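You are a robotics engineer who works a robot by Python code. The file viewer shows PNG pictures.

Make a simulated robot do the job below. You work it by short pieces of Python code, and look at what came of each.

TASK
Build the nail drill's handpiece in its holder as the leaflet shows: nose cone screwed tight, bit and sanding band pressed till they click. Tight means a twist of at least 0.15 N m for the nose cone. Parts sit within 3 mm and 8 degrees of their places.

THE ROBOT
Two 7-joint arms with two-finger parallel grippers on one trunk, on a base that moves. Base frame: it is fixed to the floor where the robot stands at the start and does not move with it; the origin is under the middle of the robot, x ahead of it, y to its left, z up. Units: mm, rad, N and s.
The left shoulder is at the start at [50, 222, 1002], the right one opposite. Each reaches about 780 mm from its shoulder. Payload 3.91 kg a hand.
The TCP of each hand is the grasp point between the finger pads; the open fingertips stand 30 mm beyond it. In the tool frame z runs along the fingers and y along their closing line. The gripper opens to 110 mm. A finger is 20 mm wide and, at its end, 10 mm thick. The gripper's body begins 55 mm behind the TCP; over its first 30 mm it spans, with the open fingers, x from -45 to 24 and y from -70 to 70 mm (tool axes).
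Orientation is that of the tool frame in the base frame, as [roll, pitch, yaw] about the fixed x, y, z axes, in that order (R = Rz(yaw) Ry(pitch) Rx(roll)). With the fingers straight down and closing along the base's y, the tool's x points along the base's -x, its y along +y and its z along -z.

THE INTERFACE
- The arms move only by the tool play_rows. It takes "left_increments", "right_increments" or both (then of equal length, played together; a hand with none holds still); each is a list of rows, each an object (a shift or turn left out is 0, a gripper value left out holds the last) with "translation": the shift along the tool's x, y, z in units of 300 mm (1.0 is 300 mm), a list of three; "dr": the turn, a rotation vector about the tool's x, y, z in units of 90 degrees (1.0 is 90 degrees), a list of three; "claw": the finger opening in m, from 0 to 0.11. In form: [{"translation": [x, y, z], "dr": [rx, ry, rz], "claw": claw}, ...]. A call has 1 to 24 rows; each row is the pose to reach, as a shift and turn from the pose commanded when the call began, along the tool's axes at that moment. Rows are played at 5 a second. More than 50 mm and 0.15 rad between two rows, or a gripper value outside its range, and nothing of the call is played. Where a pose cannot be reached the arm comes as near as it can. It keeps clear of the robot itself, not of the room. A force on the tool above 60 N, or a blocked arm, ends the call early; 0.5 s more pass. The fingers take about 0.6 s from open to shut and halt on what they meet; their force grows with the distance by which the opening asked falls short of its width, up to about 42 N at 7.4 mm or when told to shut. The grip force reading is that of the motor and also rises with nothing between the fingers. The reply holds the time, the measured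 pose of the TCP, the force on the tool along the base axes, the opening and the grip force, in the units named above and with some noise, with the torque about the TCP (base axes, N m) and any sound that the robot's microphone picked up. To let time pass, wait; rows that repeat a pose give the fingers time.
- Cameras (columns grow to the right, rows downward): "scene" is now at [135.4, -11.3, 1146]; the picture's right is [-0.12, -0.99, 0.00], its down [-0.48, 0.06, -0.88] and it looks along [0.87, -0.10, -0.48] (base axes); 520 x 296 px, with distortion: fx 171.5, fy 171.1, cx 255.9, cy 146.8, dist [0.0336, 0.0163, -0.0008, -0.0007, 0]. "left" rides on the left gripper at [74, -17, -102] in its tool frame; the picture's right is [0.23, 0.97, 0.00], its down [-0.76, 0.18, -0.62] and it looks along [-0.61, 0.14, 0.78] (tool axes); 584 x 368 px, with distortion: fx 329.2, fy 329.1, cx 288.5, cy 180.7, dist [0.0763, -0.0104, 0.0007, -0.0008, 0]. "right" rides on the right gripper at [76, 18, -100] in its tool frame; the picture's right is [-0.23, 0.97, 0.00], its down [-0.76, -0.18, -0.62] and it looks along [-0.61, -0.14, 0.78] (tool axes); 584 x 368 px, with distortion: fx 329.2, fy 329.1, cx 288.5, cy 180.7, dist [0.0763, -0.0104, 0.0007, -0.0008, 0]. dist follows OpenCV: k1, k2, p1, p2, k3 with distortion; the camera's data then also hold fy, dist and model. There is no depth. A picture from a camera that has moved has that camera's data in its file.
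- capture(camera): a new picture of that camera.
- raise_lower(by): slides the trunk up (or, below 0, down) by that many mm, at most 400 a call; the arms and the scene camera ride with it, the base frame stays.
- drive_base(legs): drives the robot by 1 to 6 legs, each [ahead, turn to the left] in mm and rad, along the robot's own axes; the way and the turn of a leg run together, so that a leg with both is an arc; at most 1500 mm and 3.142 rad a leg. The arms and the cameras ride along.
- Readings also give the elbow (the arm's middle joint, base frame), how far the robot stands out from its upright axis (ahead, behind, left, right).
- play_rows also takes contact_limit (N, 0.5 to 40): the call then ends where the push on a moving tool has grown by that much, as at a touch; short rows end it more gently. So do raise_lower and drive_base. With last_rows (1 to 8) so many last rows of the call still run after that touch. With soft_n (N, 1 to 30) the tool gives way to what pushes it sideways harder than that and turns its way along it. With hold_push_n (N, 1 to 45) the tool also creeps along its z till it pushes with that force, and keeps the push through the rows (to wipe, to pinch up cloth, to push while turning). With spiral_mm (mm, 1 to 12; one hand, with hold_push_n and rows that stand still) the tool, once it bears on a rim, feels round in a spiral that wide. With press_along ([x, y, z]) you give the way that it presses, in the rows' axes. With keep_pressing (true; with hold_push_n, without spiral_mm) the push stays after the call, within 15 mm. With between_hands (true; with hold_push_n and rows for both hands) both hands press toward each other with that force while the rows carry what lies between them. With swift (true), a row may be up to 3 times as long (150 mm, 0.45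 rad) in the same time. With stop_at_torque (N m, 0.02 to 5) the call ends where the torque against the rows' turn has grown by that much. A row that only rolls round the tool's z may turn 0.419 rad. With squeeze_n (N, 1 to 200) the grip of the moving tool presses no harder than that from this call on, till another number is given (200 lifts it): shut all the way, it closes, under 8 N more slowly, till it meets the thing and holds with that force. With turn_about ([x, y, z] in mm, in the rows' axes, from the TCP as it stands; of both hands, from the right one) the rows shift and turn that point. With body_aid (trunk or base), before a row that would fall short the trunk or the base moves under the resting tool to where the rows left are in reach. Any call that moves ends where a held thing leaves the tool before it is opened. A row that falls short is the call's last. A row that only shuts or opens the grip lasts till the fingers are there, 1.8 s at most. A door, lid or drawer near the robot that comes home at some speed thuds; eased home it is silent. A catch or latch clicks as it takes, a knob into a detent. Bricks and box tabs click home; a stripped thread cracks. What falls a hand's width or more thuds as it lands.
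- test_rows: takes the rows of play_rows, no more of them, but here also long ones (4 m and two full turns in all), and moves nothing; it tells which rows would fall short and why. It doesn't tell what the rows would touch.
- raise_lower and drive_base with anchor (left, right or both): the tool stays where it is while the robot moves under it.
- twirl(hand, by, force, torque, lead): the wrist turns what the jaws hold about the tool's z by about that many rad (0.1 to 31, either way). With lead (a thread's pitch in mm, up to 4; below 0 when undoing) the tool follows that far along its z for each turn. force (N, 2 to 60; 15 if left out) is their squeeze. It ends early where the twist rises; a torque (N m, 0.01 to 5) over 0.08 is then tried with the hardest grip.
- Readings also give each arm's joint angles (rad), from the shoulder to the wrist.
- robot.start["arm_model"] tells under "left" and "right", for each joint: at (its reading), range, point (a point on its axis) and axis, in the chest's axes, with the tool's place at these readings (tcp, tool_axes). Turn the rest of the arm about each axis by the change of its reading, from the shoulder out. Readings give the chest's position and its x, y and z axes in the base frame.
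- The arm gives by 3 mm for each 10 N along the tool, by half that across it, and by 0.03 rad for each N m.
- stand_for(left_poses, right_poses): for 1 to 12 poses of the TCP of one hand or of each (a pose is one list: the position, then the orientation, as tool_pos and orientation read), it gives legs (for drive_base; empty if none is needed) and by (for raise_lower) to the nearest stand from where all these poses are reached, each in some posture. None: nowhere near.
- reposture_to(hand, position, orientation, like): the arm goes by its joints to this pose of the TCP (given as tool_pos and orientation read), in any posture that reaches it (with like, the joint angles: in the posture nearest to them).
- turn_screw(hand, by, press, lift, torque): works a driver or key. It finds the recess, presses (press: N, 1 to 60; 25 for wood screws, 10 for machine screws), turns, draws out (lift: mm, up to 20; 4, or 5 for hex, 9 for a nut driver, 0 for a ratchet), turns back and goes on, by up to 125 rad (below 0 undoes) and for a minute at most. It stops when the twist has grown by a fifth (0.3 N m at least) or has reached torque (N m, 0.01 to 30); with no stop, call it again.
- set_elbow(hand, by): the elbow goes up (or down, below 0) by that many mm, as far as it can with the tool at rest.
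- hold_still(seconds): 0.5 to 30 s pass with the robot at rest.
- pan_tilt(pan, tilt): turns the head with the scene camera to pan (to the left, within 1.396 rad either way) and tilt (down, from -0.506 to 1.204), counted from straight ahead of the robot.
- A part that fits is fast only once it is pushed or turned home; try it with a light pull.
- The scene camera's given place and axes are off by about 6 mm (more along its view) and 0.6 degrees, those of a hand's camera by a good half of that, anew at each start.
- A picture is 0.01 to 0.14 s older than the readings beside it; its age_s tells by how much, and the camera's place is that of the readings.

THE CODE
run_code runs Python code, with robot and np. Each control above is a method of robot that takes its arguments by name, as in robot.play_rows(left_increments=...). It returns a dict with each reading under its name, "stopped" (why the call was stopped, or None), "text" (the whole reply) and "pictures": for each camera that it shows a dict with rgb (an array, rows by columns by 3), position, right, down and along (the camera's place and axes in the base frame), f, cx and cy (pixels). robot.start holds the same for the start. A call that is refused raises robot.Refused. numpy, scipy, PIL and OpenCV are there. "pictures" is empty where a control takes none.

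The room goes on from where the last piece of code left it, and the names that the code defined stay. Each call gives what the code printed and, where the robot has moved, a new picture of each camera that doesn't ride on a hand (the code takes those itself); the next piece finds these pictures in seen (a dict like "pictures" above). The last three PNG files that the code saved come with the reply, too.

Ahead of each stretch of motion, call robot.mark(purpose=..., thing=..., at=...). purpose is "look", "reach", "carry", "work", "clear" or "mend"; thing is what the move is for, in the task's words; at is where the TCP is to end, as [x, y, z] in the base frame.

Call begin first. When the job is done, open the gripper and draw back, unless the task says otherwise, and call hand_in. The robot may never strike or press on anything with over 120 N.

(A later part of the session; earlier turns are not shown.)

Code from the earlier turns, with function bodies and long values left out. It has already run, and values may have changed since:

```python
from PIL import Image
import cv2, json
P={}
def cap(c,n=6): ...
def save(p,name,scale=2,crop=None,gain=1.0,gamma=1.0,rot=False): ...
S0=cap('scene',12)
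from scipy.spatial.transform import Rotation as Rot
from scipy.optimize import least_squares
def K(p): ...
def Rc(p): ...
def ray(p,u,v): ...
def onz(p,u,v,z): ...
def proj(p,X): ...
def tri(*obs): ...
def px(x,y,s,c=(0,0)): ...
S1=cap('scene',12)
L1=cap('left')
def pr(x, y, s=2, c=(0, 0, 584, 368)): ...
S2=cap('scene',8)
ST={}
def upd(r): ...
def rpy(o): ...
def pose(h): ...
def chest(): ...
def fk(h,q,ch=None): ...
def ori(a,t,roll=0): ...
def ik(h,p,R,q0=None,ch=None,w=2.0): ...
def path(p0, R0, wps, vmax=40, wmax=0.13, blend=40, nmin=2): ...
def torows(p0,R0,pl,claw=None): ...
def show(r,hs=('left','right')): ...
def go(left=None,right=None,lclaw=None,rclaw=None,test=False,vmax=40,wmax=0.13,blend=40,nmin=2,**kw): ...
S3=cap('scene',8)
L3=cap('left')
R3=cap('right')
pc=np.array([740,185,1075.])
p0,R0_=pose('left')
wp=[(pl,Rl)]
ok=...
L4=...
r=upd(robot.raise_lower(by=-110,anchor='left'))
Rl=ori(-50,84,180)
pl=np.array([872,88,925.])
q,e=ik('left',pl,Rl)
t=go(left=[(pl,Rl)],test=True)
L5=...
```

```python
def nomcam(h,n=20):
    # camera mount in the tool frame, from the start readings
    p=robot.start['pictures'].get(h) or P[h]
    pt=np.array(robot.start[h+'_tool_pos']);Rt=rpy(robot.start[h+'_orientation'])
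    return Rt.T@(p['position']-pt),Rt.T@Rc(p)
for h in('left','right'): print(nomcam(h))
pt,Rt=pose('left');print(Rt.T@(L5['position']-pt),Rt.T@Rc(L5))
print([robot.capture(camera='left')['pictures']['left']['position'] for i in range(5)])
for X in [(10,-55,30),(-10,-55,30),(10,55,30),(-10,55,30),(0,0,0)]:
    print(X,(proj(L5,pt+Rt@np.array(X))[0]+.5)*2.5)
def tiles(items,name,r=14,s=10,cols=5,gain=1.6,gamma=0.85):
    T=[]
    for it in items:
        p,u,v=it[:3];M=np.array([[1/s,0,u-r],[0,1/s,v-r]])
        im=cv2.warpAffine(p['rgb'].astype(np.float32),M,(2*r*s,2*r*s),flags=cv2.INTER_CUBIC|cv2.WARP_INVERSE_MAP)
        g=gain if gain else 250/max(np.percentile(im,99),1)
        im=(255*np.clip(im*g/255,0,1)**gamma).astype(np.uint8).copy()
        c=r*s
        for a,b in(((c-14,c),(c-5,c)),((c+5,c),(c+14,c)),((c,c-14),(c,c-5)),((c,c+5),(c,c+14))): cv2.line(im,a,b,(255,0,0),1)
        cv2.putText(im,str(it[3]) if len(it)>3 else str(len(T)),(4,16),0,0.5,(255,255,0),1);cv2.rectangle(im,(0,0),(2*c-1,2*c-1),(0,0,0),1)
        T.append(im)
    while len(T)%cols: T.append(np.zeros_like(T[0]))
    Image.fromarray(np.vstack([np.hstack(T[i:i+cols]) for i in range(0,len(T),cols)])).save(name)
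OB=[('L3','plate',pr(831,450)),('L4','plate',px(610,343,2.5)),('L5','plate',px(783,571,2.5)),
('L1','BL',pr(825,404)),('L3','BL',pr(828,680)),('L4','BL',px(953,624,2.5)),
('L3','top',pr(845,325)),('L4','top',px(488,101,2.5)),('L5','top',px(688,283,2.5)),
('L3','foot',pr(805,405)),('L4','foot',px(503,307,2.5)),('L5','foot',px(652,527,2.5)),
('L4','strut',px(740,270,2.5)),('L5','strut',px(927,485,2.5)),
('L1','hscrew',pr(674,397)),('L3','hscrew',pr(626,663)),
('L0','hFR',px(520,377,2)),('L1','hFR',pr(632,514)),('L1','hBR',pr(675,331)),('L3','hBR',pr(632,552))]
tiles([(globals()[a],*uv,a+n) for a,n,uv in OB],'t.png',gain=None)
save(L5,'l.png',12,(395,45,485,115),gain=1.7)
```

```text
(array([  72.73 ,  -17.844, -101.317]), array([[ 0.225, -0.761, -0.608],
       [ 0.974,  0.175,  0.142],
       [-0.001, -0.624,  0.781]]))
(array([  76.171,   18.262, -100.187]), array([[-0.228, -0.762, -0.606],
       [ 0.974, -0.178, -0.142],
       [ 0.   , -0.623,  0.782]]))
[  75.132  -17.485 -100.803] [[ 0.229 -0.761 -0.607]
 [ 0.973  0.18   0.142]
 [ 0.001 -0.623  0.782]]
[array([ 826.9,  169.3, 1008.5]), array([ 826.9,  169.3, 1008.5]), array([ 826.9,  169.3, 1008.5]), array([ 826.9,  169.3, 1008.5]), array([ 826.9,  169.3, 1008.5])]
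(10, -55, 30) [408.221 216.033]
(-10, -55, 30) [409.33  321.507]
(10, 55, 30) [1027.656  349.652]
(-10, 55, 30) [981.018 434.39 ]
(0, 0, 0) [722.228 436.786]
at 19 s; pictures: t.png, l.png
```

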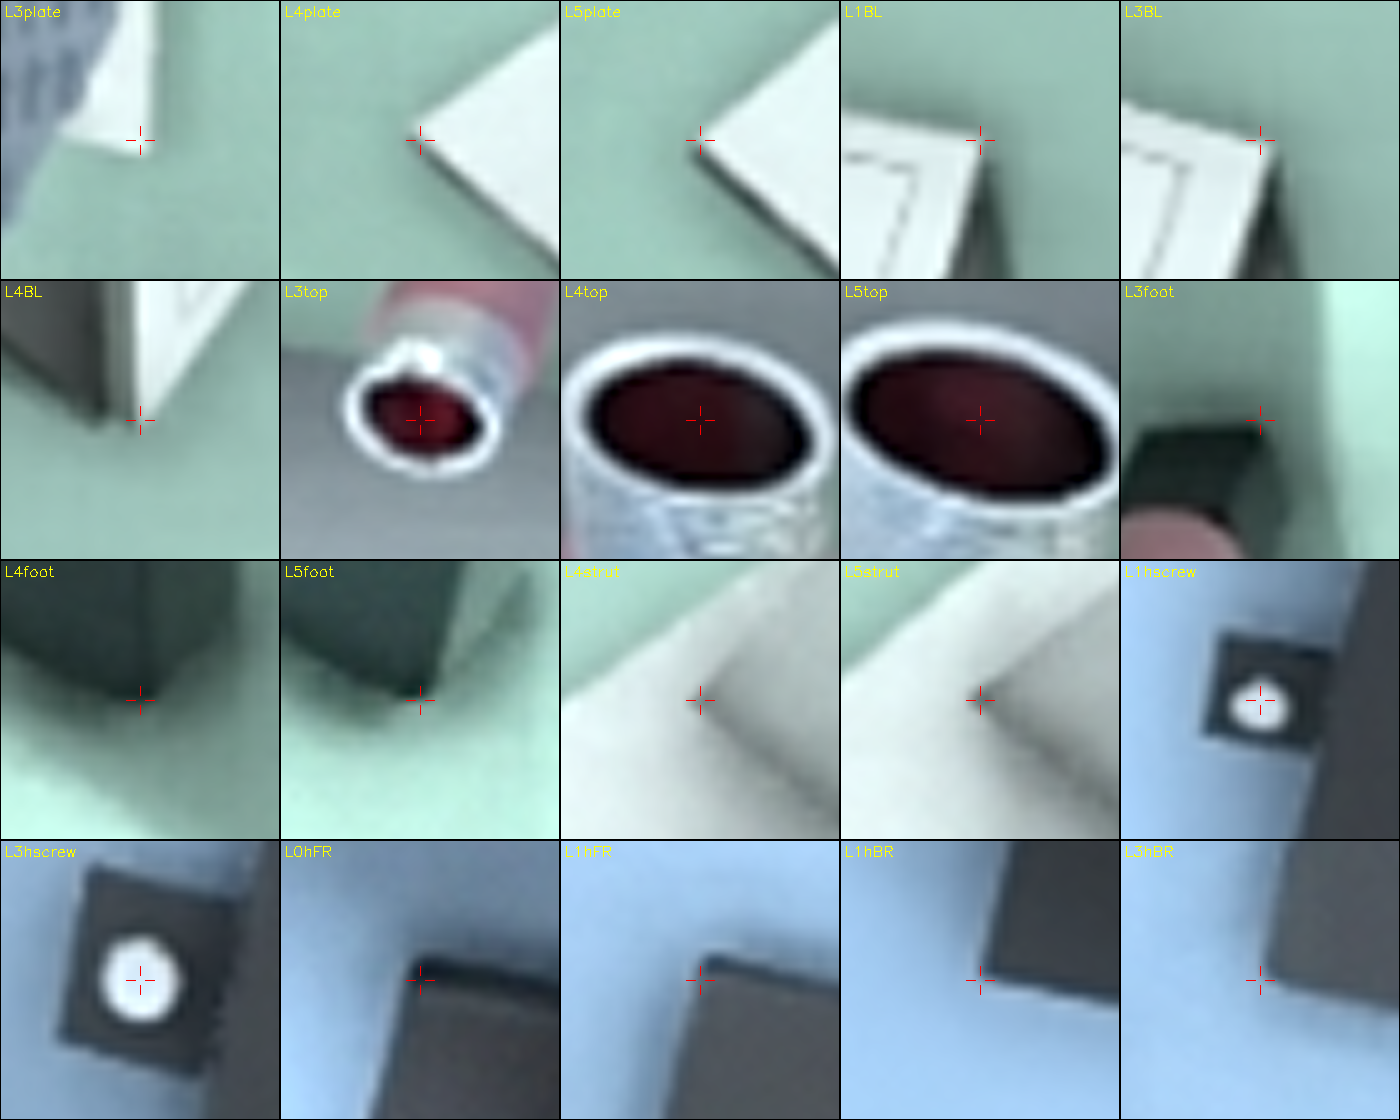

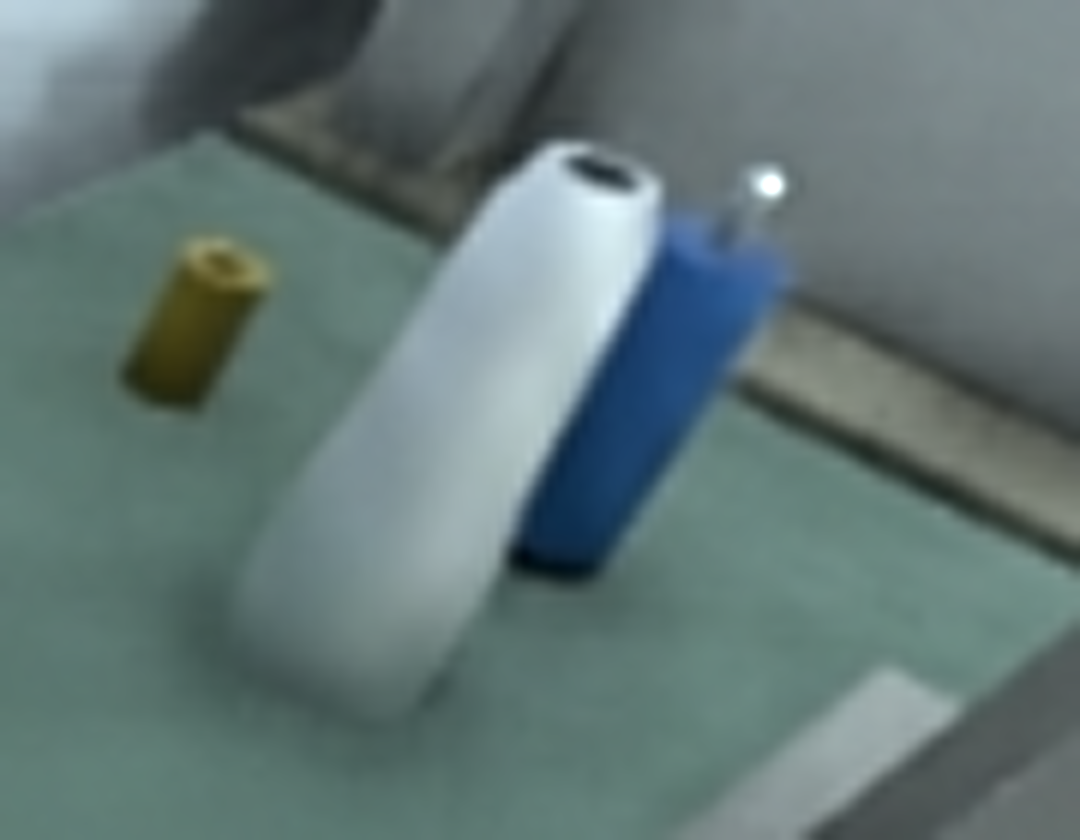

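```python
for n in 'L0 L1 L3 R0 R1 R3 S0 S1 S2 S3'.split(): print(n,globals()[n]['position'],globals()[n]['along']*1000,globals()[n]['right']*1000)
def adj(OB,ds):
    for i,d in ds.items(): OB[i]=(OB[i][0],OB[i][1],(OB[i][2][0]+d[0]/10,OB[i][2][1]+d[1]/10))
adj(OB,{0:(11,18),1:(-6,-5),2:(-3,2),3:(2,-5),4:(11,1),5:(-3,8),6:(2,-1),7:(-1,3),8:(0,4),9:(0,2),10:(3,-3),11:(11,-1),12:(0,0),13:(0,0),14:(0,5),15:(0,0),16:(-12,0),17:(0,-8),18:(2,-6),19:(3,2)})
OB2=[('L5','fa',px(413,225,2.5)),('L5','fb',px(413,325,2.5)),('L4','fc',px(1058,360,2.5)),('L4','fd',px(1010,440,2.5)),
('R3','fa',px(325,252,2)),('R3','fb',px(363,320,2)),('R1','fc',px(848,138,2)),('R1','fd',px(847,225,2)),
('L4','hBR',px(475,110,9,(455,130))),('L4','hFR',px(760,295,9,(455,130))),('L4','hFL',px(670,472,9,(455,130))),('L4','hBL',px(375,274,9,(455,130))),
('L1','hBR',pr(1146,482)),('L1','hFR',pr(1160,525)),('L1','hFL',pr(1098,515)),('L1','hBL',pr(1085,472)),
('R3','hBR',pr(218,672)),('R3','hBL',pr(150,684)),('R3','sR',pr(272,708)),('R1','sR',pr(291,427))]
tiles([(globals()[a],*uv,a+n) for a,n,uv in OB2],'t.png',gain=None,gamma=0.7)
```

```text
L0 [ 306.2  121.1 1078.5] [ 607.2  142.  -781.7] [-226.9  974.     0.7]
L1 [ 303.5  120.5 1278.3] [ 607.2  141.1 -782. ] [-227.   973.9   -0.6]
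L3 [ 543.   122.1 1278.4] [ 607.   142.7 -781.7] [-228.7  973.5    0.2]
R0 [ 229.5 -442.5 1091.8] [ 607.3 -141.9 -781.7] [226.6 974.   -0.7]
R1 [ 231.2 -441.7 1291.5] [ 606.3 -140.3 -782.8] [225.5 974.3   0. ]
R3 [ 469.  -441.1 1291.8] [ 607.5 -140.2 -781.9] [224.  974.6  -0.7]
S0 [ 135.4  -11.3 1146. ] [ 871.3 -102.9 -479.8] [-117.3 -993.1    0. ]
S1 [ 135.5  -11.3 1346.1] [ 871.3 -102.9 -479.9] [-117.3 -993.1    0. ]
S2 [ 114.6  -15.1 1306.8] [ 569.9 -115.3 -813.6] [-198.3 -980.1    0. ]
S3 [ 351.9  -14.7 1306.8] [ 570.  -114.4 -813.6] [-196.8 -980.4    0. ]
at 19 s; pictures: t.png
```

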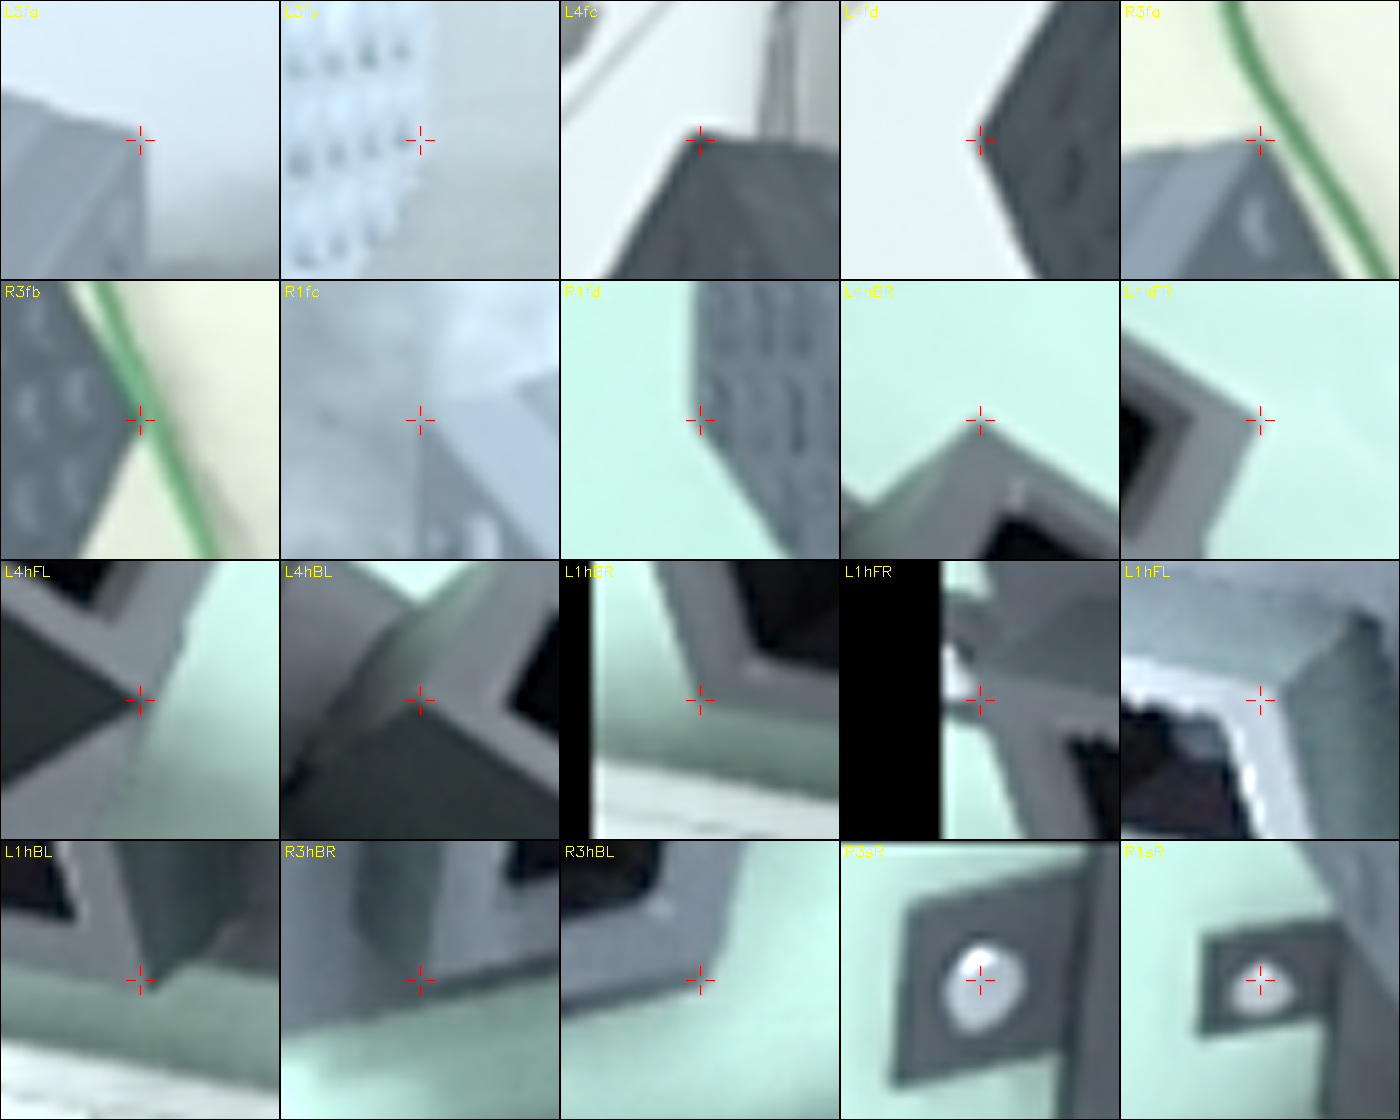

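```python
adj(OB2,{0:(3,-7),1:(8,10),2:(-6,-11),3:(-3,0),4:(2,-8),5:(3,0),6:(-2,-15),7:(-5,5),8:(0,-2),9:(0,0),10:(2,0),11:(0,0),12:(-3,-2),13:(-12,-25),14:(15,-20),15:(8,12),16:(5,5),17:(9,-6),18:(4,8),19:(1,8)})
OB=[(a,('p'+n if n in('hFR','hBR') else n),uv) for a,n,uv in OB]
OBS=OB+OB2
MOUNT={'left':(np.array([74,-17.7,-101.6]),Rot.from_matrix([[0.2272,-0.761,-0.607],[0.9738,0.1775,0.1417],[0,-0.6235,0.7818]]).as_matrix()),
       'right':(np.array([75.4,18.3,-100.2]),Rot.from_matrix([[-0.2272,-0.761,-0.607],[0.9738,-0.1775,-0.1417],[0,-0.6235,0.7818]]).as_matrix())}
def settool(p,h,pos,o):
    p['hand']=h;p['raw']=(np.array(p['position']),Rc(p));p['read']=(np.array(pos,float),rpy(o))
    Rt2=p['raw'][1]@MOUNT[h][1].T
    Rt=Rot.from_matrix([Rt2,rpy(o)]).mean().as_matrix()
    p['tool']=(0.6*np.array(pos)+0.4*(p['raw'][0]-Rt@MOUNT[h][0]),Rt)
for n,pos,o in [('L0',[378.8,139,977.1],[-3.141,-.001,-3.14]),('L1',[378.1,139.1,1176.5],[-3.141,-.001,-3.14]),('L3',[615.5,140.2,1176.4],[-3.141,-.001,-3.138]),('L4',[768.2,114.9,975.1],[-3.141,-1.255,-.963]),('L5',[872.5,87,923.3],[-3.125,-1.467,-.896]),
  ('R0',[305.8,-460.7,991.7],[-3.141,.001,-3.14]),('R1',[306,-460.4,1191.3],[-3.141,.001,-3.14]),('R3',[543.1,-460,1192.5],[-3.141,.001,-3.139])]:
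    settool(globals()[n],'left' if n[0]=='L' else 'right',pos,o)
CAL={'left':np.zeros(6),'right':np.zeros(6)}
def apply(p,cal=None,d=None):
    h=p['hand'];c=CAL[h] if cal is None else cal;pt,Rt=p['tool']
    if d is not None: pt=pt+d[:3];Rt=Rt@Rot.from_rotvec(d[3:]/1000).as_matrix()
    R=Rt@Rot.from_rotvec(c[3:]/1000).as_matrix()@MOUNT[h][1]
    p['position']=pt+Rt@(MOUNT[h][0]+c[:3]);p['right'],p['down'],p['along']=R.T;p['T']=(pt,Rt);return p
def hcap(h,n=6):
    p=cap(h,n);settool(p,h,ST[h+'_tool_pos'],ST[h+'_orientation']);p['gap']=ST[h+'_finger_gap'];return apply(p)
FING={'fa':(1,-1),'fb':(-1,-1),'fc':(1,1),'fd':(-1,1)}
LM={}
def BA(verbose=True):
    pics=sorted({o[0] for o in OBS});G=globals()
    for n in pics: apply(G[n])
    names=sorted({o[1] for o in OBS if o[1] not in FING and sum(1 for k in OBS if k[1]==o[1])>1})
    X0=[tri(*[(G[a],*uv) for a,m,uv in OBS if m==n])[0] for n in names]
    use=[o for o in OBS if o[1] in names or o[1] in FING];use.sort(key=lambda o:pics.index(o[0]))
    def f(x):
        cal={'left':x[:6],'right':x[6:12]};fg=x[12:15];d=x[15:15+6*len(pics)].reshape(-1,6);X=x[15+6*len(pics):].reshape(-1,3);res=[]
        for i,n in enumerate(pics):
            p=apply(G[n],cal[G[n]['hand']],d[i]);oo=[o for o in use if o[0]==n]
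            W=[p['T'][0]+p['T'][1]@np.array([FING[m][0]*(10+fg[0]),FING[m][1]*(55+fg[1]),30+fg[2]]) if m in FING else X[names.index(m)] for _,m,_ in oo]
            if oo: res.append(((proj(p,W)-np.array([o[2] for o in oo]))/0.5).ravel())
        return np.r_[np.concatenate(res),x[:12]/np.tile([3,3,3,5,5,5],2),fg/[1,.7,1],(d/[.45,.45,.45,1,1,1]).ravel()]
    s=least_squares(f,np.r_[CAL['left'],CAL['right'],np.zeros(3+6*len(pics)),np.ravel(X0)],loss='soft_l1',f_scale=2);r=f(s.x)
    CAL['left']=s.x[:6];CAL['right']=s.x[6:12];sd=np.sqrt(np.diag(np.linalg.inv(s.jac.T@s.jac)))
    print(CAL,'sd',sd[:12],'finger',s.x[12:15],'cost',s.cost)
    for n,X in zip(names,s.x[15+6*len(pics):].reshape(-1,3)):
        LM[n]=X
        if verbose: print(n,X)
    print([(o[0],o[1],np.round(e*.5,1).tolist()) for o,e in zip(use,r[:2*len(use)].reshape(-1,2)) if np.hypot(*e)>1.4])
BA()
```

```text
{'left': array([ 0.46 , -2.503,  3.864,  1.039, -2.761,  3.25 ]), 'right': array([-7.586, -2.439, -1.329,  6.052,  2.518,  0.107])} sd [0.832 0.504 1.214 2.05  1.872 1.674 0.844 0.607 1.32  3.332 2.891 2.105] finger [-0.219  1.114 -0.322] cost 14.583376828386172
BL [699.086 -10.625 783.956]
foot [935.97    6.982 781.616]
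hBL [ 655.589 -193.194  814.063]
hBR [ 654.313 -234.386  814.436]
hFL [ 613.828 -192.839  813.045]
hFR [ 613.665 -233.292  814.721]
hscrew [677.169 123.884 784.449]
phBR [758.693 135.172 781.938]
phFR [548.73  139.324 786.19 ]
plate [892.246 -13.768 782.518]
sR [ 632.681 -259.145  783.865]
strut [879.825 -97.915 782.912]
top [951.174  -0.74  873.641]
[]
at 19 s; pictures: none, as the robot has not moved
```

```python
def circ(c,r,R=np.eye(3),n=40):
    a=np.linspace(0,2*np.pi,n);return np.array(c)+np.c_[r*np.cos(a),r*np.sin(a),0*a]@R.T
def sq(c,s,yaw,R=np.eye(3)):
    a=np.radians(yaw+45+90*np.arange(5));r=s/2**.5;return np.array(c)+np.c_[r*np.cos(a),r*np.sin(a),0*a]@R.T
def over(p,curves,name=None,crop=None,s=8,gain=1.5,gamma=0.8,m=12,dots=True):
    uv=[proj(p,c) for c in curves]
    if crop is None:
        a=np.vstack(uv);crop=(max(0,int(a[:,0].min())-m),max(0,int(a[:,1].min())-m),min(584,int(a[:,0].max())+m),min(368,int(a[:,1].max())+m))
    im=cv2.resize(p['rgb'][crop[1]:crop[3],crop[0]:crop[2]].astype(np.float32),None,fx=s,fy=s,interpolation=cv2.INTER_CUBIC)
    im=(255*np.clip(im*gain/255,0,1)**gamma).astype(np.uint8).copy()
    for a in uv:
        pts=((a-crop[:2]+.5)*s-.5)
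        if dots and len(a)>10:
            for q in pts: cv2.circle(im,tuple(np.round(q*16).astype(int).tolist()),20,(0,255,0),-1,cv2.LINE_AA,4)
        else: cv2.polylines(im,[np.round(pts*16).astype(np.int32)],False,(255,255,0),1,cv2.LINE_AA,4)
    print('crop',crop,'s',s)
    if name: Image.fromarray(im).save(name)
    return im
def side(ims,name):
    H=max(i.shape[0] for i in ims);print('offsets',np.cumsum([0]+[i.shape[1] for i in ims]))
    Image.fromarray(np.hstack([np.pad(i,((0,H-i.shape[0]),(0,0),(0,0))) for i in ims])).save(name)
x,y=951.2,-0.7
cv=[circ((x,y,873.6),11.5),circ((x,y,873.6),9),circ((x,y,858),13),sq((x,y,780.5),24,18),sq((x,y,806),24,18)]
side([over(p,cv) for p in(L3,L4,L5)],'t.png')
c=(395,45)
for n,(b,t) in dict(coupling=((165,385),(228,265)),cone=((335,650),(602,172)),motor=((560,555),(768,184))).items():
    B=onz(L5,*px(*b,12,c),780);o,d=ray(L5,*px(*t,12,c));k=np.linalg.norm((B-o)[:2])/np.linalg.norm(d[:2]);print(n,B,o+k*d)
for x,y in [(1222,206),(1100,140),(1060,140),(1032,141)]: print(onz(L5,*px(x,y,2.5),780))
print('lamp front',onz(R3,*pr(598,365),780),onz(R3,*pr(692,350),780))
print('lamp top corner',tri((L5,*px(1283,122,2.5)),(R3,*pr(600,315))))
print('goose base',tri((L5,*px(1208,62,2.5)),(S2,*px(1001,160,3))))
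```

```text
crop (141, 153, 196, 221) s 8
crop (168, 20, 223, 135) s 8
crop (225, 92, 302, 222) s 8
offsets [   0  440  880 1496]
coupling [ 985.592 -412.921  780.   ] [ 985.668 -412.901  798.318]
cone [ 935.486 -363.294  780.   ] [ 937.288 -362.936  844.968]
motor [ 927.521 -425.387  780.   ] [ 930.359 -424.918  833.181]
[ 884.909 -564.073  780.   ]
[ 992.468 -578.488  780.   ]
[1011.104 -537.615  780.   ]
[1022.662 -508.22   780.   ]
lamp front [ 881.824 -550.082  780.   ] [ 880.04  -648.701  780.   ]
lamp top corner (array([ 885.292, -551.674,  847.385]), [0.99, 0.99])
goose base (array([ 955.402, -601.928,  847.87 ]), [3.73, 3.73])
at 19 s; pictures: t.png
```

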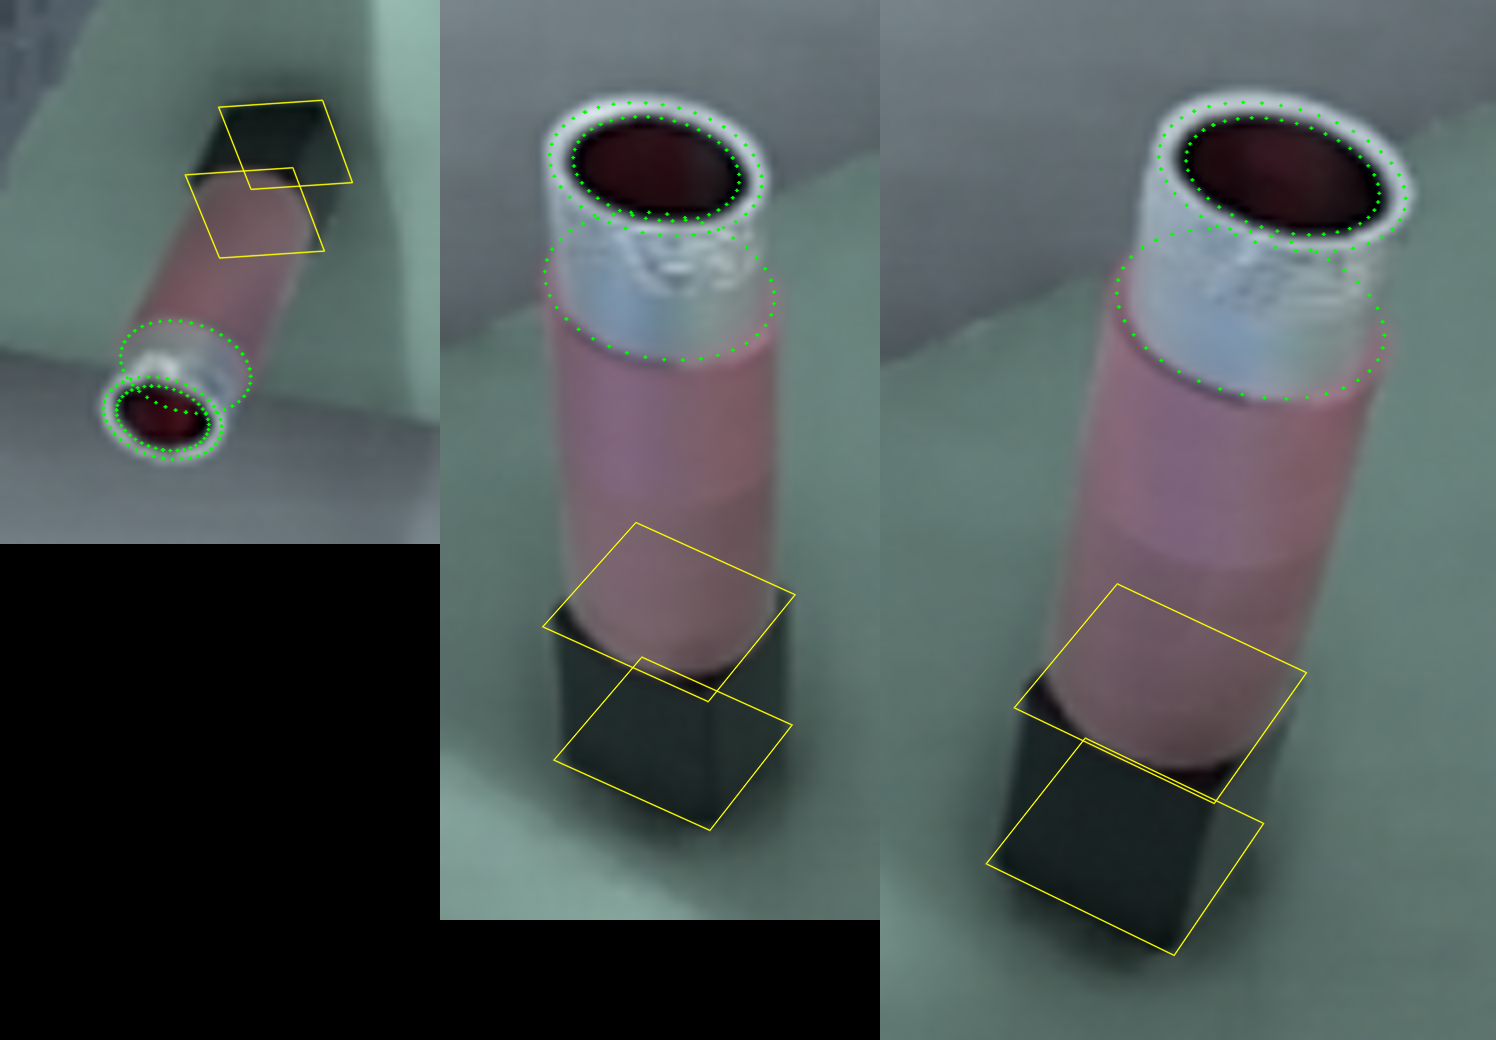

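```python
Rg=ori(-36,63,180);pg=np.array([951.2,-0.7,841])-Rg[:,2]*8
q,e=ik('left',pg,Rg);print(q,e,fk('left',q)[2])
wp=[(pg-Rg[:,2]*50,Rg),(pg,Rg)]
t=go(left=wp,test=True)
if 'every row' in t['text']:
    robot.mark(purpose='reach',thing='handpiece housing',at=pg.tolist())
    go(left=wp,lclaw=60,vmax=20,wmax=.09,blend=20)
    L6=hcap('left');over(L6,cv,'l.png',crop=(0,0,584,368),s=2.5)
```

```text
[ 1.104  0.115 -1.105  0.755 -1.999  0.395 -0.195] 0.1244914019182475 [[ 286.748  158.28  1091.9  ]
 [ 286.644  222.68  1091.9  ]
 [ 365.832  233.101 1051.97 ]
 [ 556.481  239.436  965.88 ]
 [ 642.492  205.613  946.949]
 [ 808.563  103.064  930.855]
 [ 848.202   74.243  905.893]]
7 every row is in reach
t 21.0 stopped: None
left [946.4, 2.6, 844.6] [3.138, -1.102, -0.621] F [-0.3, -0.2, 0.2] T [-0.03, -0.01, 0.01] gap 60.2 0.0 q [1.45, 0.105, -2.077, 0.754, -0.836, 0.033, -0.429] el [582.8, 235.5, 1046.1]
  >> left joints allow a turn about the tool's z of: [2.967, -5.411]
  >> stops so far: 1
crop (0, 0, 584, 368) s 2.5
at 21 s; pictures: scene, l.png
```

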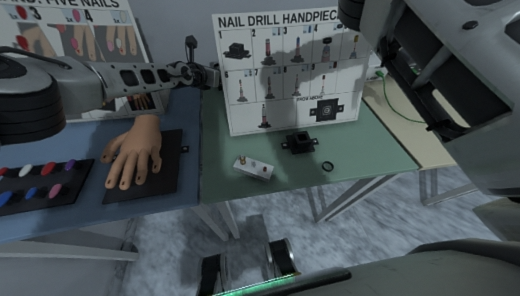

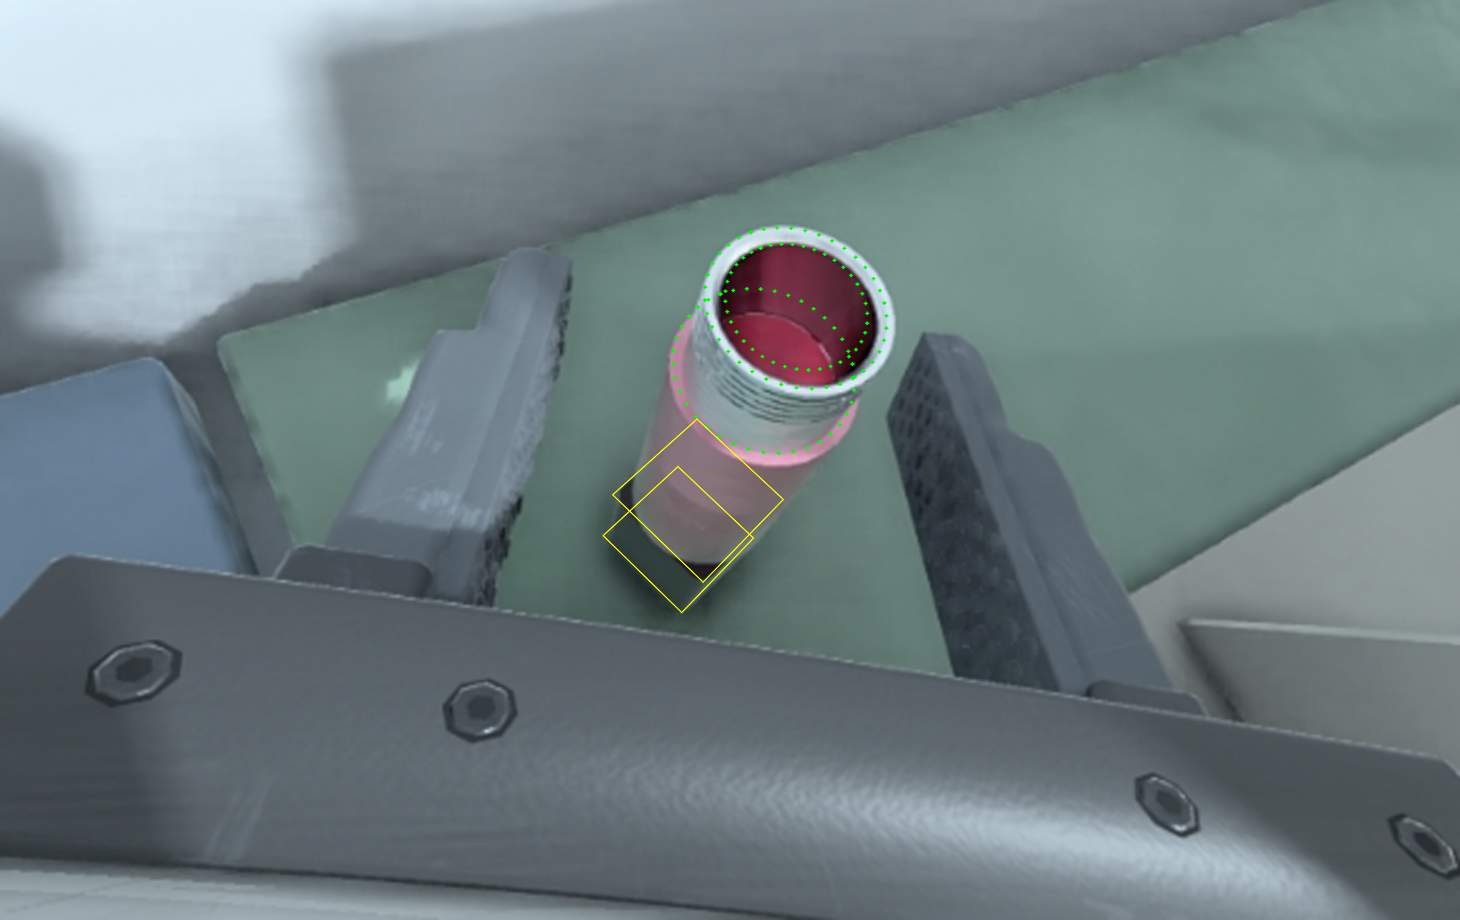

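```python
def grip(h,claw,**kw):
    r=upd(robot.play_rows(**{h+'_increments':[{'claw':claw/1000}]},**kw));show(r,[h]);return r
grip('left',0,squeeze_n=35)
L7=hcap('left');over(L7,cv,'l.png',crop=(200,60,420,270),s=5)
```

```text
t 22.5 stopped: None
left [946.5, 3.1, 844.8] [3.139, -1.102, -0.622] F [0.0, -0.6, 0.2] T [-0.02, 0.0, 0.01] gap 26.3 33.6 q [1.45, 0.106, -2.077, 0.756, -0.836, 0.033, -0.429] el [582.8, 235.5, 1046.1]
  >> left_mean force: [0.04, 0.26, 0.24]
  >> right_mean force: [0.07, 0.12, -0.17]
  >> left joints allow a turn about the tool's z of: [2.967, -5.411]
  >> stops so far: 1
crop (200, 60, 420, 270) s 5
at 23 s; pictures: scene, l.png
```

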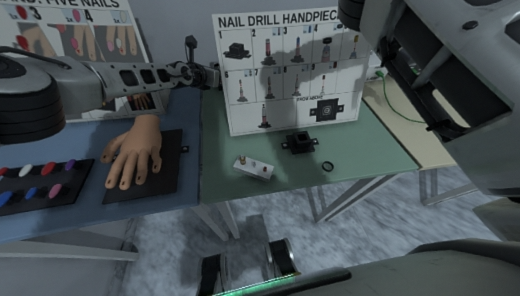

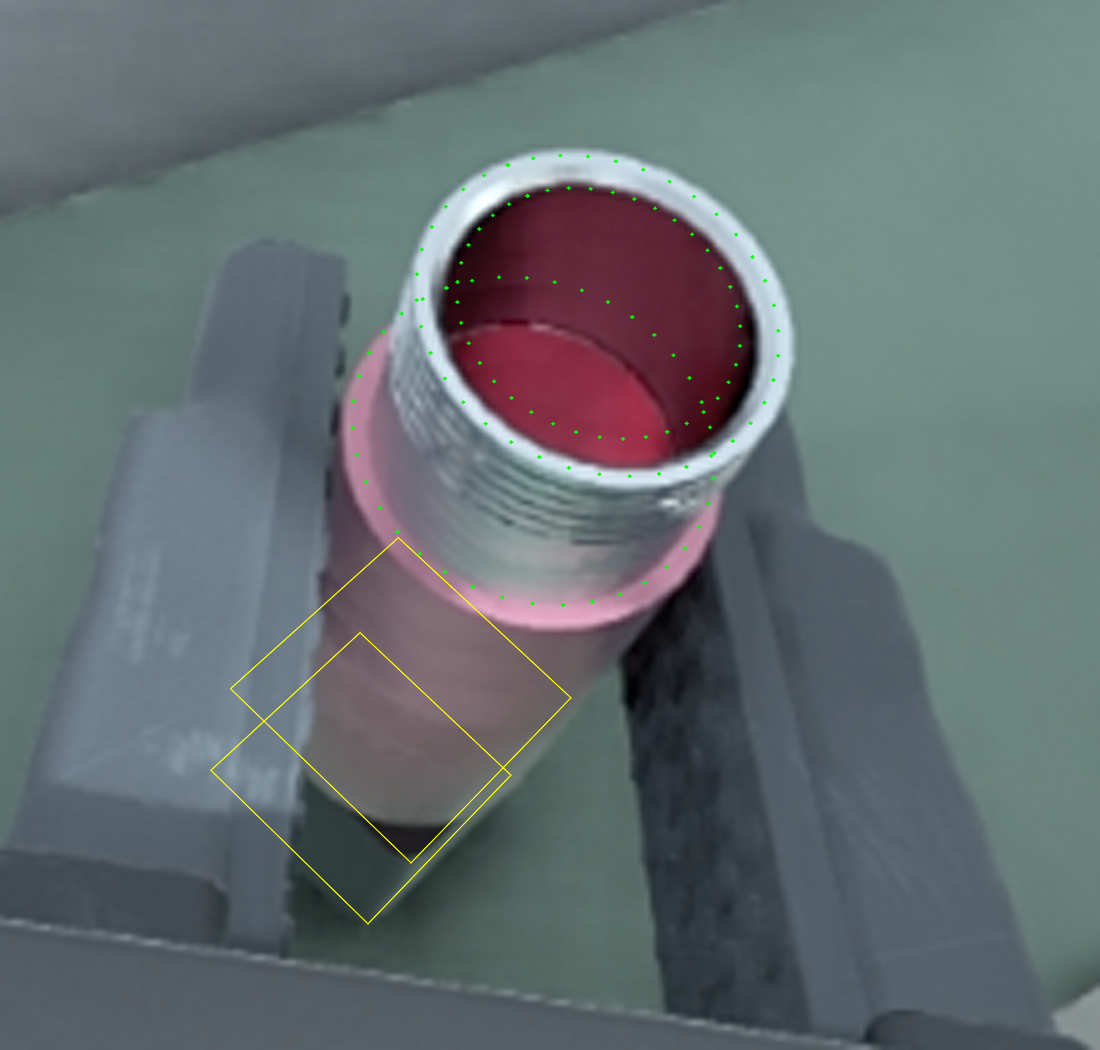

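```python
pt,Rt=L7['T'];pt=(pt+L6['T'][0])/2
HOUS=(Rt.T@(np.array([951.2,-0.7,780])-pt),Rt.T@Rot.from_euler('z',18,degrees=True).as_matrix());print(HOUS)
o,d=ray(S0,*px(1085,258,3));print('lamp?',o+d*(-602-o[1])/d[1])
Rw=ori(65,28,0);pw=np.array([590,-400,1030.])
for like in ([1.3,0.8,-1.3,1.8,-1.2,1.5,-2],[1.6,1.2,-1.8,1.8,-1.2,1.5,-2],[2.0,1.2,-2.0,1.8,-1.0,1.5,-2]):
    q,e=ik('right',pw,Rw,like);print(q,e,fk('right',q)[2][[3,5]])
q,e=ik('right',pw,Rw,[1.6,1.2,-1.8,1.8,-1.2,1.5,-2])
q0=np.array(ST['right_joint angles'])
for u in np.linspace(0,1,11):
    t_,R_,pts=fk('right',q0+(q-q0)*u);print(t_,pts[3],pts[5])
fake=dict(R3);fake['tool']=(pw,Rw);apply(fake)
print(proj(fake,[[634,-213,814],[634,-213,880],[700,-11,784],[700,-432,784],[830,-11,1010],[830,-432,1010]]))
for pp in ([986,-413,813],[1050,-413,813],[1120,-413,813],[1180,-413,813]):
    print(pp,robot.stand_for(right_poses=[pp+Rot.from_matrix(ori(50,35,180)).as_euler('xyz').tolist()])['text'])
```

```text
(array([-54.758,  -0.35 ,  34.66 ]), array([[ 0.268, -0.364,  0.892],
       [-0.806, -0.592,  0.001],
       [ 0.527, -0.72 , -0.451]]))
lamp? [ 927.299 -602.    1004.551]
[ 0.719  1.13   0.099  2.234 -1.257  2.007 -3.002] 153.9392324143547 [[ 385.162 -491.623 1010.865]
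 [ 504.538 -355.291 1235.578]]
[ 0.72   1.13   0.098  2.234 -1.257  2.007 -3.002] 153.93924882201918 [[ 385.175 -491.626 1010.89 ]
 [ 504.556 -355.28  1235.592]]
[ 0.72   1.13   0.098  2.234 -1.257  2.007 -3.002] 153.9392620821899 [[ 385.186 -491.627 1010.905]
 [ 504.567 -355.274 1235.602]]
[ 543.382 -459.337 1081.116] [ 577.864 -197.385 1155.013] [ 543.321 -459.416 1271.116]
[ 459.422 -471.22  1084.599] [ 583.358 -234.277 1126.476] [ 513.853 -476.936 1266.546]
[ 389.753 -456.877 1106.711] [ 581.52  -270.786 1097.462] [ 487.408 -484.353 1267.361]
[ 344.892 -422.028 1139.408] [ 572.502 -306.375 1069.617] [ 466.532 -482.641 1272.185]
[ 329.977 -375.167 1172.372] [ 556.816 -340.535 1044.499] [ 453.005 -473.195 1278.93 ]
[ 343.984 -326.049 1195.56 ] [ 535.294 -372.791 1023.505] [ 447.635 -457.722 1285.107]
[ 380.421 -284.022 1201.641] [ 509.046 -402.706 1007.803] [ 450.184 -438.11  1288.186]
[ 429.248 -256.517 1187.671] [ 479.401 -429.882  998.285] [ 459.425 -416.302 1285.947]
[ 479.453 -247.975 1155.577] [ 447.835 -453.961  995.525] [ 473.318 -394.163 1276.786]
[ 521.588 -259.381 1111.397] [ 415.906 -474.632  999.762] [ 489.289 -373.363 1259.94 ]
[ 549.629 -288.431 1063.547] [ 385.175 -491.626 1010.89 ] [ 504.556 -355.28  1235.592]
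[[ 337.589   56.368]
 [ 347.46   104.53 ]
 [ 357.785  128.109]
 [ 109.173 -100.476]
 [ 312.296  274.678]
 [ -32.848  242.958]]
[986, -413, 813] legs: [[0.0, -1.25], [237.2, 0.0], [0.0, 1.773]]
by: -100.0
[1050, -413, 813] legs: [[0.0, -1.25], [237.2, 0.0], [0.0, 1.773]]
by: -100.0
[1120, -413, 813] legs: None
by: None
[1180, -413, 813] legs: None
by: None
at 23 s; pictures: scene
```

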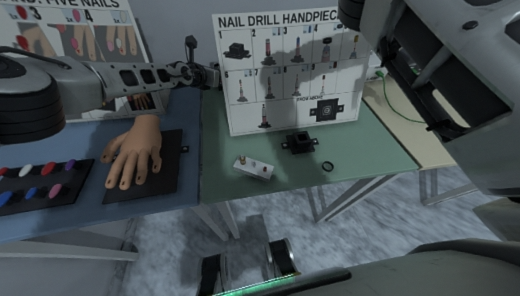

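```python
Rw=ori(40,80,180);pw=np.array([560,-400,1020.])
for like in ([1.0,0.8,-0.8,1.8,-1.2,0.5,0],[1.4,1.2,-1.5,1.8,0,-.5,0],[1.4,1.2,-1.5,1.8,1.5,-.5,-1.5],[1.0,1.2,-1.0,1.8,-1.5,.5,1.5]):
    q,e=ik('right',pw,Rw,like);print(q,e,fk('right',q)[2][[3,5]])
    for u in np.linspace(0,1,6):
        t_,R_,pts=fk('right',q0+(q-q0)*u);print('   ',t_,pts[3],pts[5])
fake=dict(R3);fake['tool']=(pw,Rw);apply(fake)
print(proj(fake,[[634,-213,814],[634,-213,880],[700,-11,784],[700,-432,784],[830,-11,1010],[830,-432,1010]]))
def chs(x,y,hd,z): return np.array([x,y,z],float),Rot.from_euler('z',hd).as_matrix()
chB=chs(318,-215,0.45,1150)
for a,t in((50,35),(60,45),(40,40),(70,30)):
  for P_ in ([986,-413,808],[928,-425,820],[634,-213,920]):
    q,e=ik('right',np.array(P_),ori(a,t,180),[1.4,.6,-1.8,1.2,-1.2,.8,0],chB);print(a,t,q,round(e,1),*fk('right',q,chB)[2][[3,5]])
```

```text
[-0.135  0.537  1.075  2.094 -1.268  1.563 -0.693] 0.048197693546454215 [[ 263.917 -389.048  846.058]
 [ 416.646 -520.208 1052.949]]
    [ 543.382 -459.337 1081.116] [ 577.864 -197.385 1155.013] [ 543.321 -459.416 1271.116]
    [ 405.945 -460.517 1046.58 ] [ 581.232 -237.661 1043.388] [ 542.041 -491.303 1175.537]
    [ 344.09  -421.891 1109.562] [ 538.585 -277.704  941.16 ] [ 510.663 -513.209 1105.753]
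    [ 396.392 -378.454 1163.765] [ 459.434 -316.769  867.553] [ 469.008 -525.075 1067.177]
    [ 499.342 -365.392 1129.537] [ 360.995 -354.12   834.939] [ 434.453 -527.198 1053.985]
    [ 560.044 -399.99  1020.013] [ 263.917 -389.048  846.058] [ 416.646 -520.208 1052.949]
[ 1.731  2.197 -1.783  2.094 -0.343  0.798 -1.432] 0.052046312726512195 [[ 131.717 -474.487 1062.346]
 [ 416.603 -520.157 1053.014]]
    [ 543.382 -459.337 1081.116] [ 577.864 -197.385 1155.013] [ 543.321 -459.416 1271.116]
    [ 311.024 -505.837 1223.368] [ 558.461 -326.699 1158.635] [ 408.211 -445.011 1374.877]
    [ 217.156 -340.397 1343.388] [ 490.014 -433.269 1148.038] [ 392.074 -368.946 1411.862]
    [ 358.616 -204.736 1363.282] [ 384.986 -501.615 1125.156] [ 465.896 -361.548 1364.254]
    [ 544.26  -262.152 1241.427] [ 258.269 -518.59  1094.286] [ 501.311 -447.025 1232.642]
    [ 560.027 -399.986 1020.022] [ 131.717 -474.487 1062.346] [ 416.603 -520.157 1053.014]
[ 1.039  2.177 -1.457  2.094  0.292  0.787 -2.008] 0.03501914312033538 [[ 156.798 -477.848 1171.527]
 [ 416.599 -520.151 1053.009]]
    [ 543.382 -459.337 1081.116] [ 577.864 -197.385 1155.013] [ 543.321 -459.416 1271.116]
    [ 342.093 -532.271 1200.277] [ 565.193 -326.577 1119.885] [ 442.302 -459.844 1344.543]
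    [ 261.536 -410.901 1349.013] [ 497.537 -433.373 1090.505] [ 449.398 -394.941 1372.531]
    [ 391.057 -263.048 1386.115] [ 390.833 -501.403 1084.918] [ 523.51  -374.377 1307.616]
    [ 566.391 -263.465 1241.595] [ 267.904 -518.654 1112.76 ] [ 538.723 -438.002 1171.799]
    [ 560.025 -399.988 1019.995] [ 156.798 -477.848 1171.527] [ 416.599 -520.151 1053.009]
[ 0.809  2.199 -1.352  2.094 -2.653 -0.84   0.957] 0.03795000155723224 [[ 175.533 -474.18  1204.799]
 [ 416.699 -520.271 1052.981]]
    [ 543.382 -459.337 1081.116] [ 577.864 -197.385 1155.013] [ 543.321 -459.416 1271.116]
    [ 272.702 -466.679 1267.988] [ 565.611 -328.126 1106.859] [ 451.053 -465.429 1333.482]
    [ 383.835 -260.428 1450.993] [ 494.083 -435.795 1071.634] [ 464.038 -404.804 1357.062]
    [ 646.158 -260.877 1383.694] [ 384.61  -503.086 1073.068] [ 536.624 -381.919 1286.476]
    [ 702.816 -357.824 1214.71 ] [ 267.497 -517.979 1120.535] [ 543.61  -439.258 1150.509]
    [ 560.031 -399.988 1019.999] [ 175.533 -474.18  1204.799] [ 416.699 -520.271 1052.981]
[[246.158 187.616]
 [226.586 149.304]
 [193.91  129.408]
 [450.292 239.072]
 [187.291 -62.515]
 [587.7   -96.406]]
50 35 [ 1.173  1.213 -1.677  1.216 -1.072  0.553 -0.752] 0.0 [ 679.158 -589.153 1100.422] [ 915.846 -496.423  963.626]
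50 35 [ 1.28   1.41  -1.829  1.532 -1.229  0.46  -0.573] 0.0 [ 642.336 -627.925 1125.957] [ 857.868 -508.443  975.614]
50 35 [ 1.362  0.937 -1.804  2.513 -2.501  1.251  1.311] 55.6 [ 727.171 -517.692 1105.763] [ 607.788 -258.724 1060.851]
60 45 [ 0.897  1.193 -1.347  1.087 -0.717  0.656 -1.322] 0.1 [ 669.259 -591.392 1073.686] [ 918.72  -529.253  942.38 ]
60 45 [ 0.99   1.41  -1.572  1.42  -0.605  0.492 -1.35 ] 0.1 [ 636.695 -630.551 1113.017] [ 860.741 -541.234  954.401]
60 45 [ 1.053  1.197 -1.682  2.513 -2.812  0.856  1.057] 59.5 [ 675.472 -588.818 1085.241] [ 618.569 -312.874 1022.385]
40 40 [ 1.205  1.255 -1.773  1.331 -1.224  0.334 -0.438] 0.0 [ 672.091 -598.194 1106.554] [ 892.366 -491.453  953.522]
40 40 [ 1.299  1.442 -1.9    1.624 -1.563  0.278 -0.11 ] 0.0 [ 634.883 -633.778 1128.45 ] [ 834.421 -503.517  965.509]
40 40 [ 1.26   0.78  -1.826  2.513 -2.738  1.509  1.598] 62.3 [ 736.371 -477.016 1076.428] [ 573.786 -241.069 1041.37 ]
70 30 [ 1.16   1.103 -1.586  0.977 -0.971  0.884 -1.199] 0.0 [ 696.561 -564.042 1089.011] [ 953.364 -502.218  972.551]
70 30 [ 1.239  1.33  -1.725  1.354 -1.027  0.758 -1.07 ] 0.0 [ 659.042 -612.853 1117.752] [ 895.391 -514.228  984.541]
70 30 [ 1.455  1.103 -1.81   2.513 -2.193  1.017  0.77 ] 34.5 [ 706.384 -559.526 1127.854] [ 635.246 -284.388 1077.142]
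at 23 s; pictures: none, as the robot has not moved
```

```python
S4=cap('scene',8)
ims=[]
for p in (S0,S1,S3,S4):
    c=proj(p,[900,-600,960])[0].astype(int)
    ims.append(over(p,[np.array([[955,-602,848],[955,-602,1004],[780,-602,1004]])],crop=(c[0]-22,max(0,c[1]-35),c[0]+22,c[1]+40),s=9))
side(ims,'t.png')
save(L5,'l.png',8,(410,0,584,110),gain=1.4)
```

```text
crop (np.int64(339), np.int64(61), np.int64(383), np.int64(136)) s 9
crop (np.int64(327), np.int64(100), np.int64(371), np.int64(175)) s 9
crop (np.int64(358), np.int64(23), np.int64(402), np.int64(98)) s 9
crop (np.int64(381), 0, np.int64(425), np.int64(62)) s 9
offsets [   0  396  792 1188 1584]
at 23 s; pictures: t.png, l.png
```

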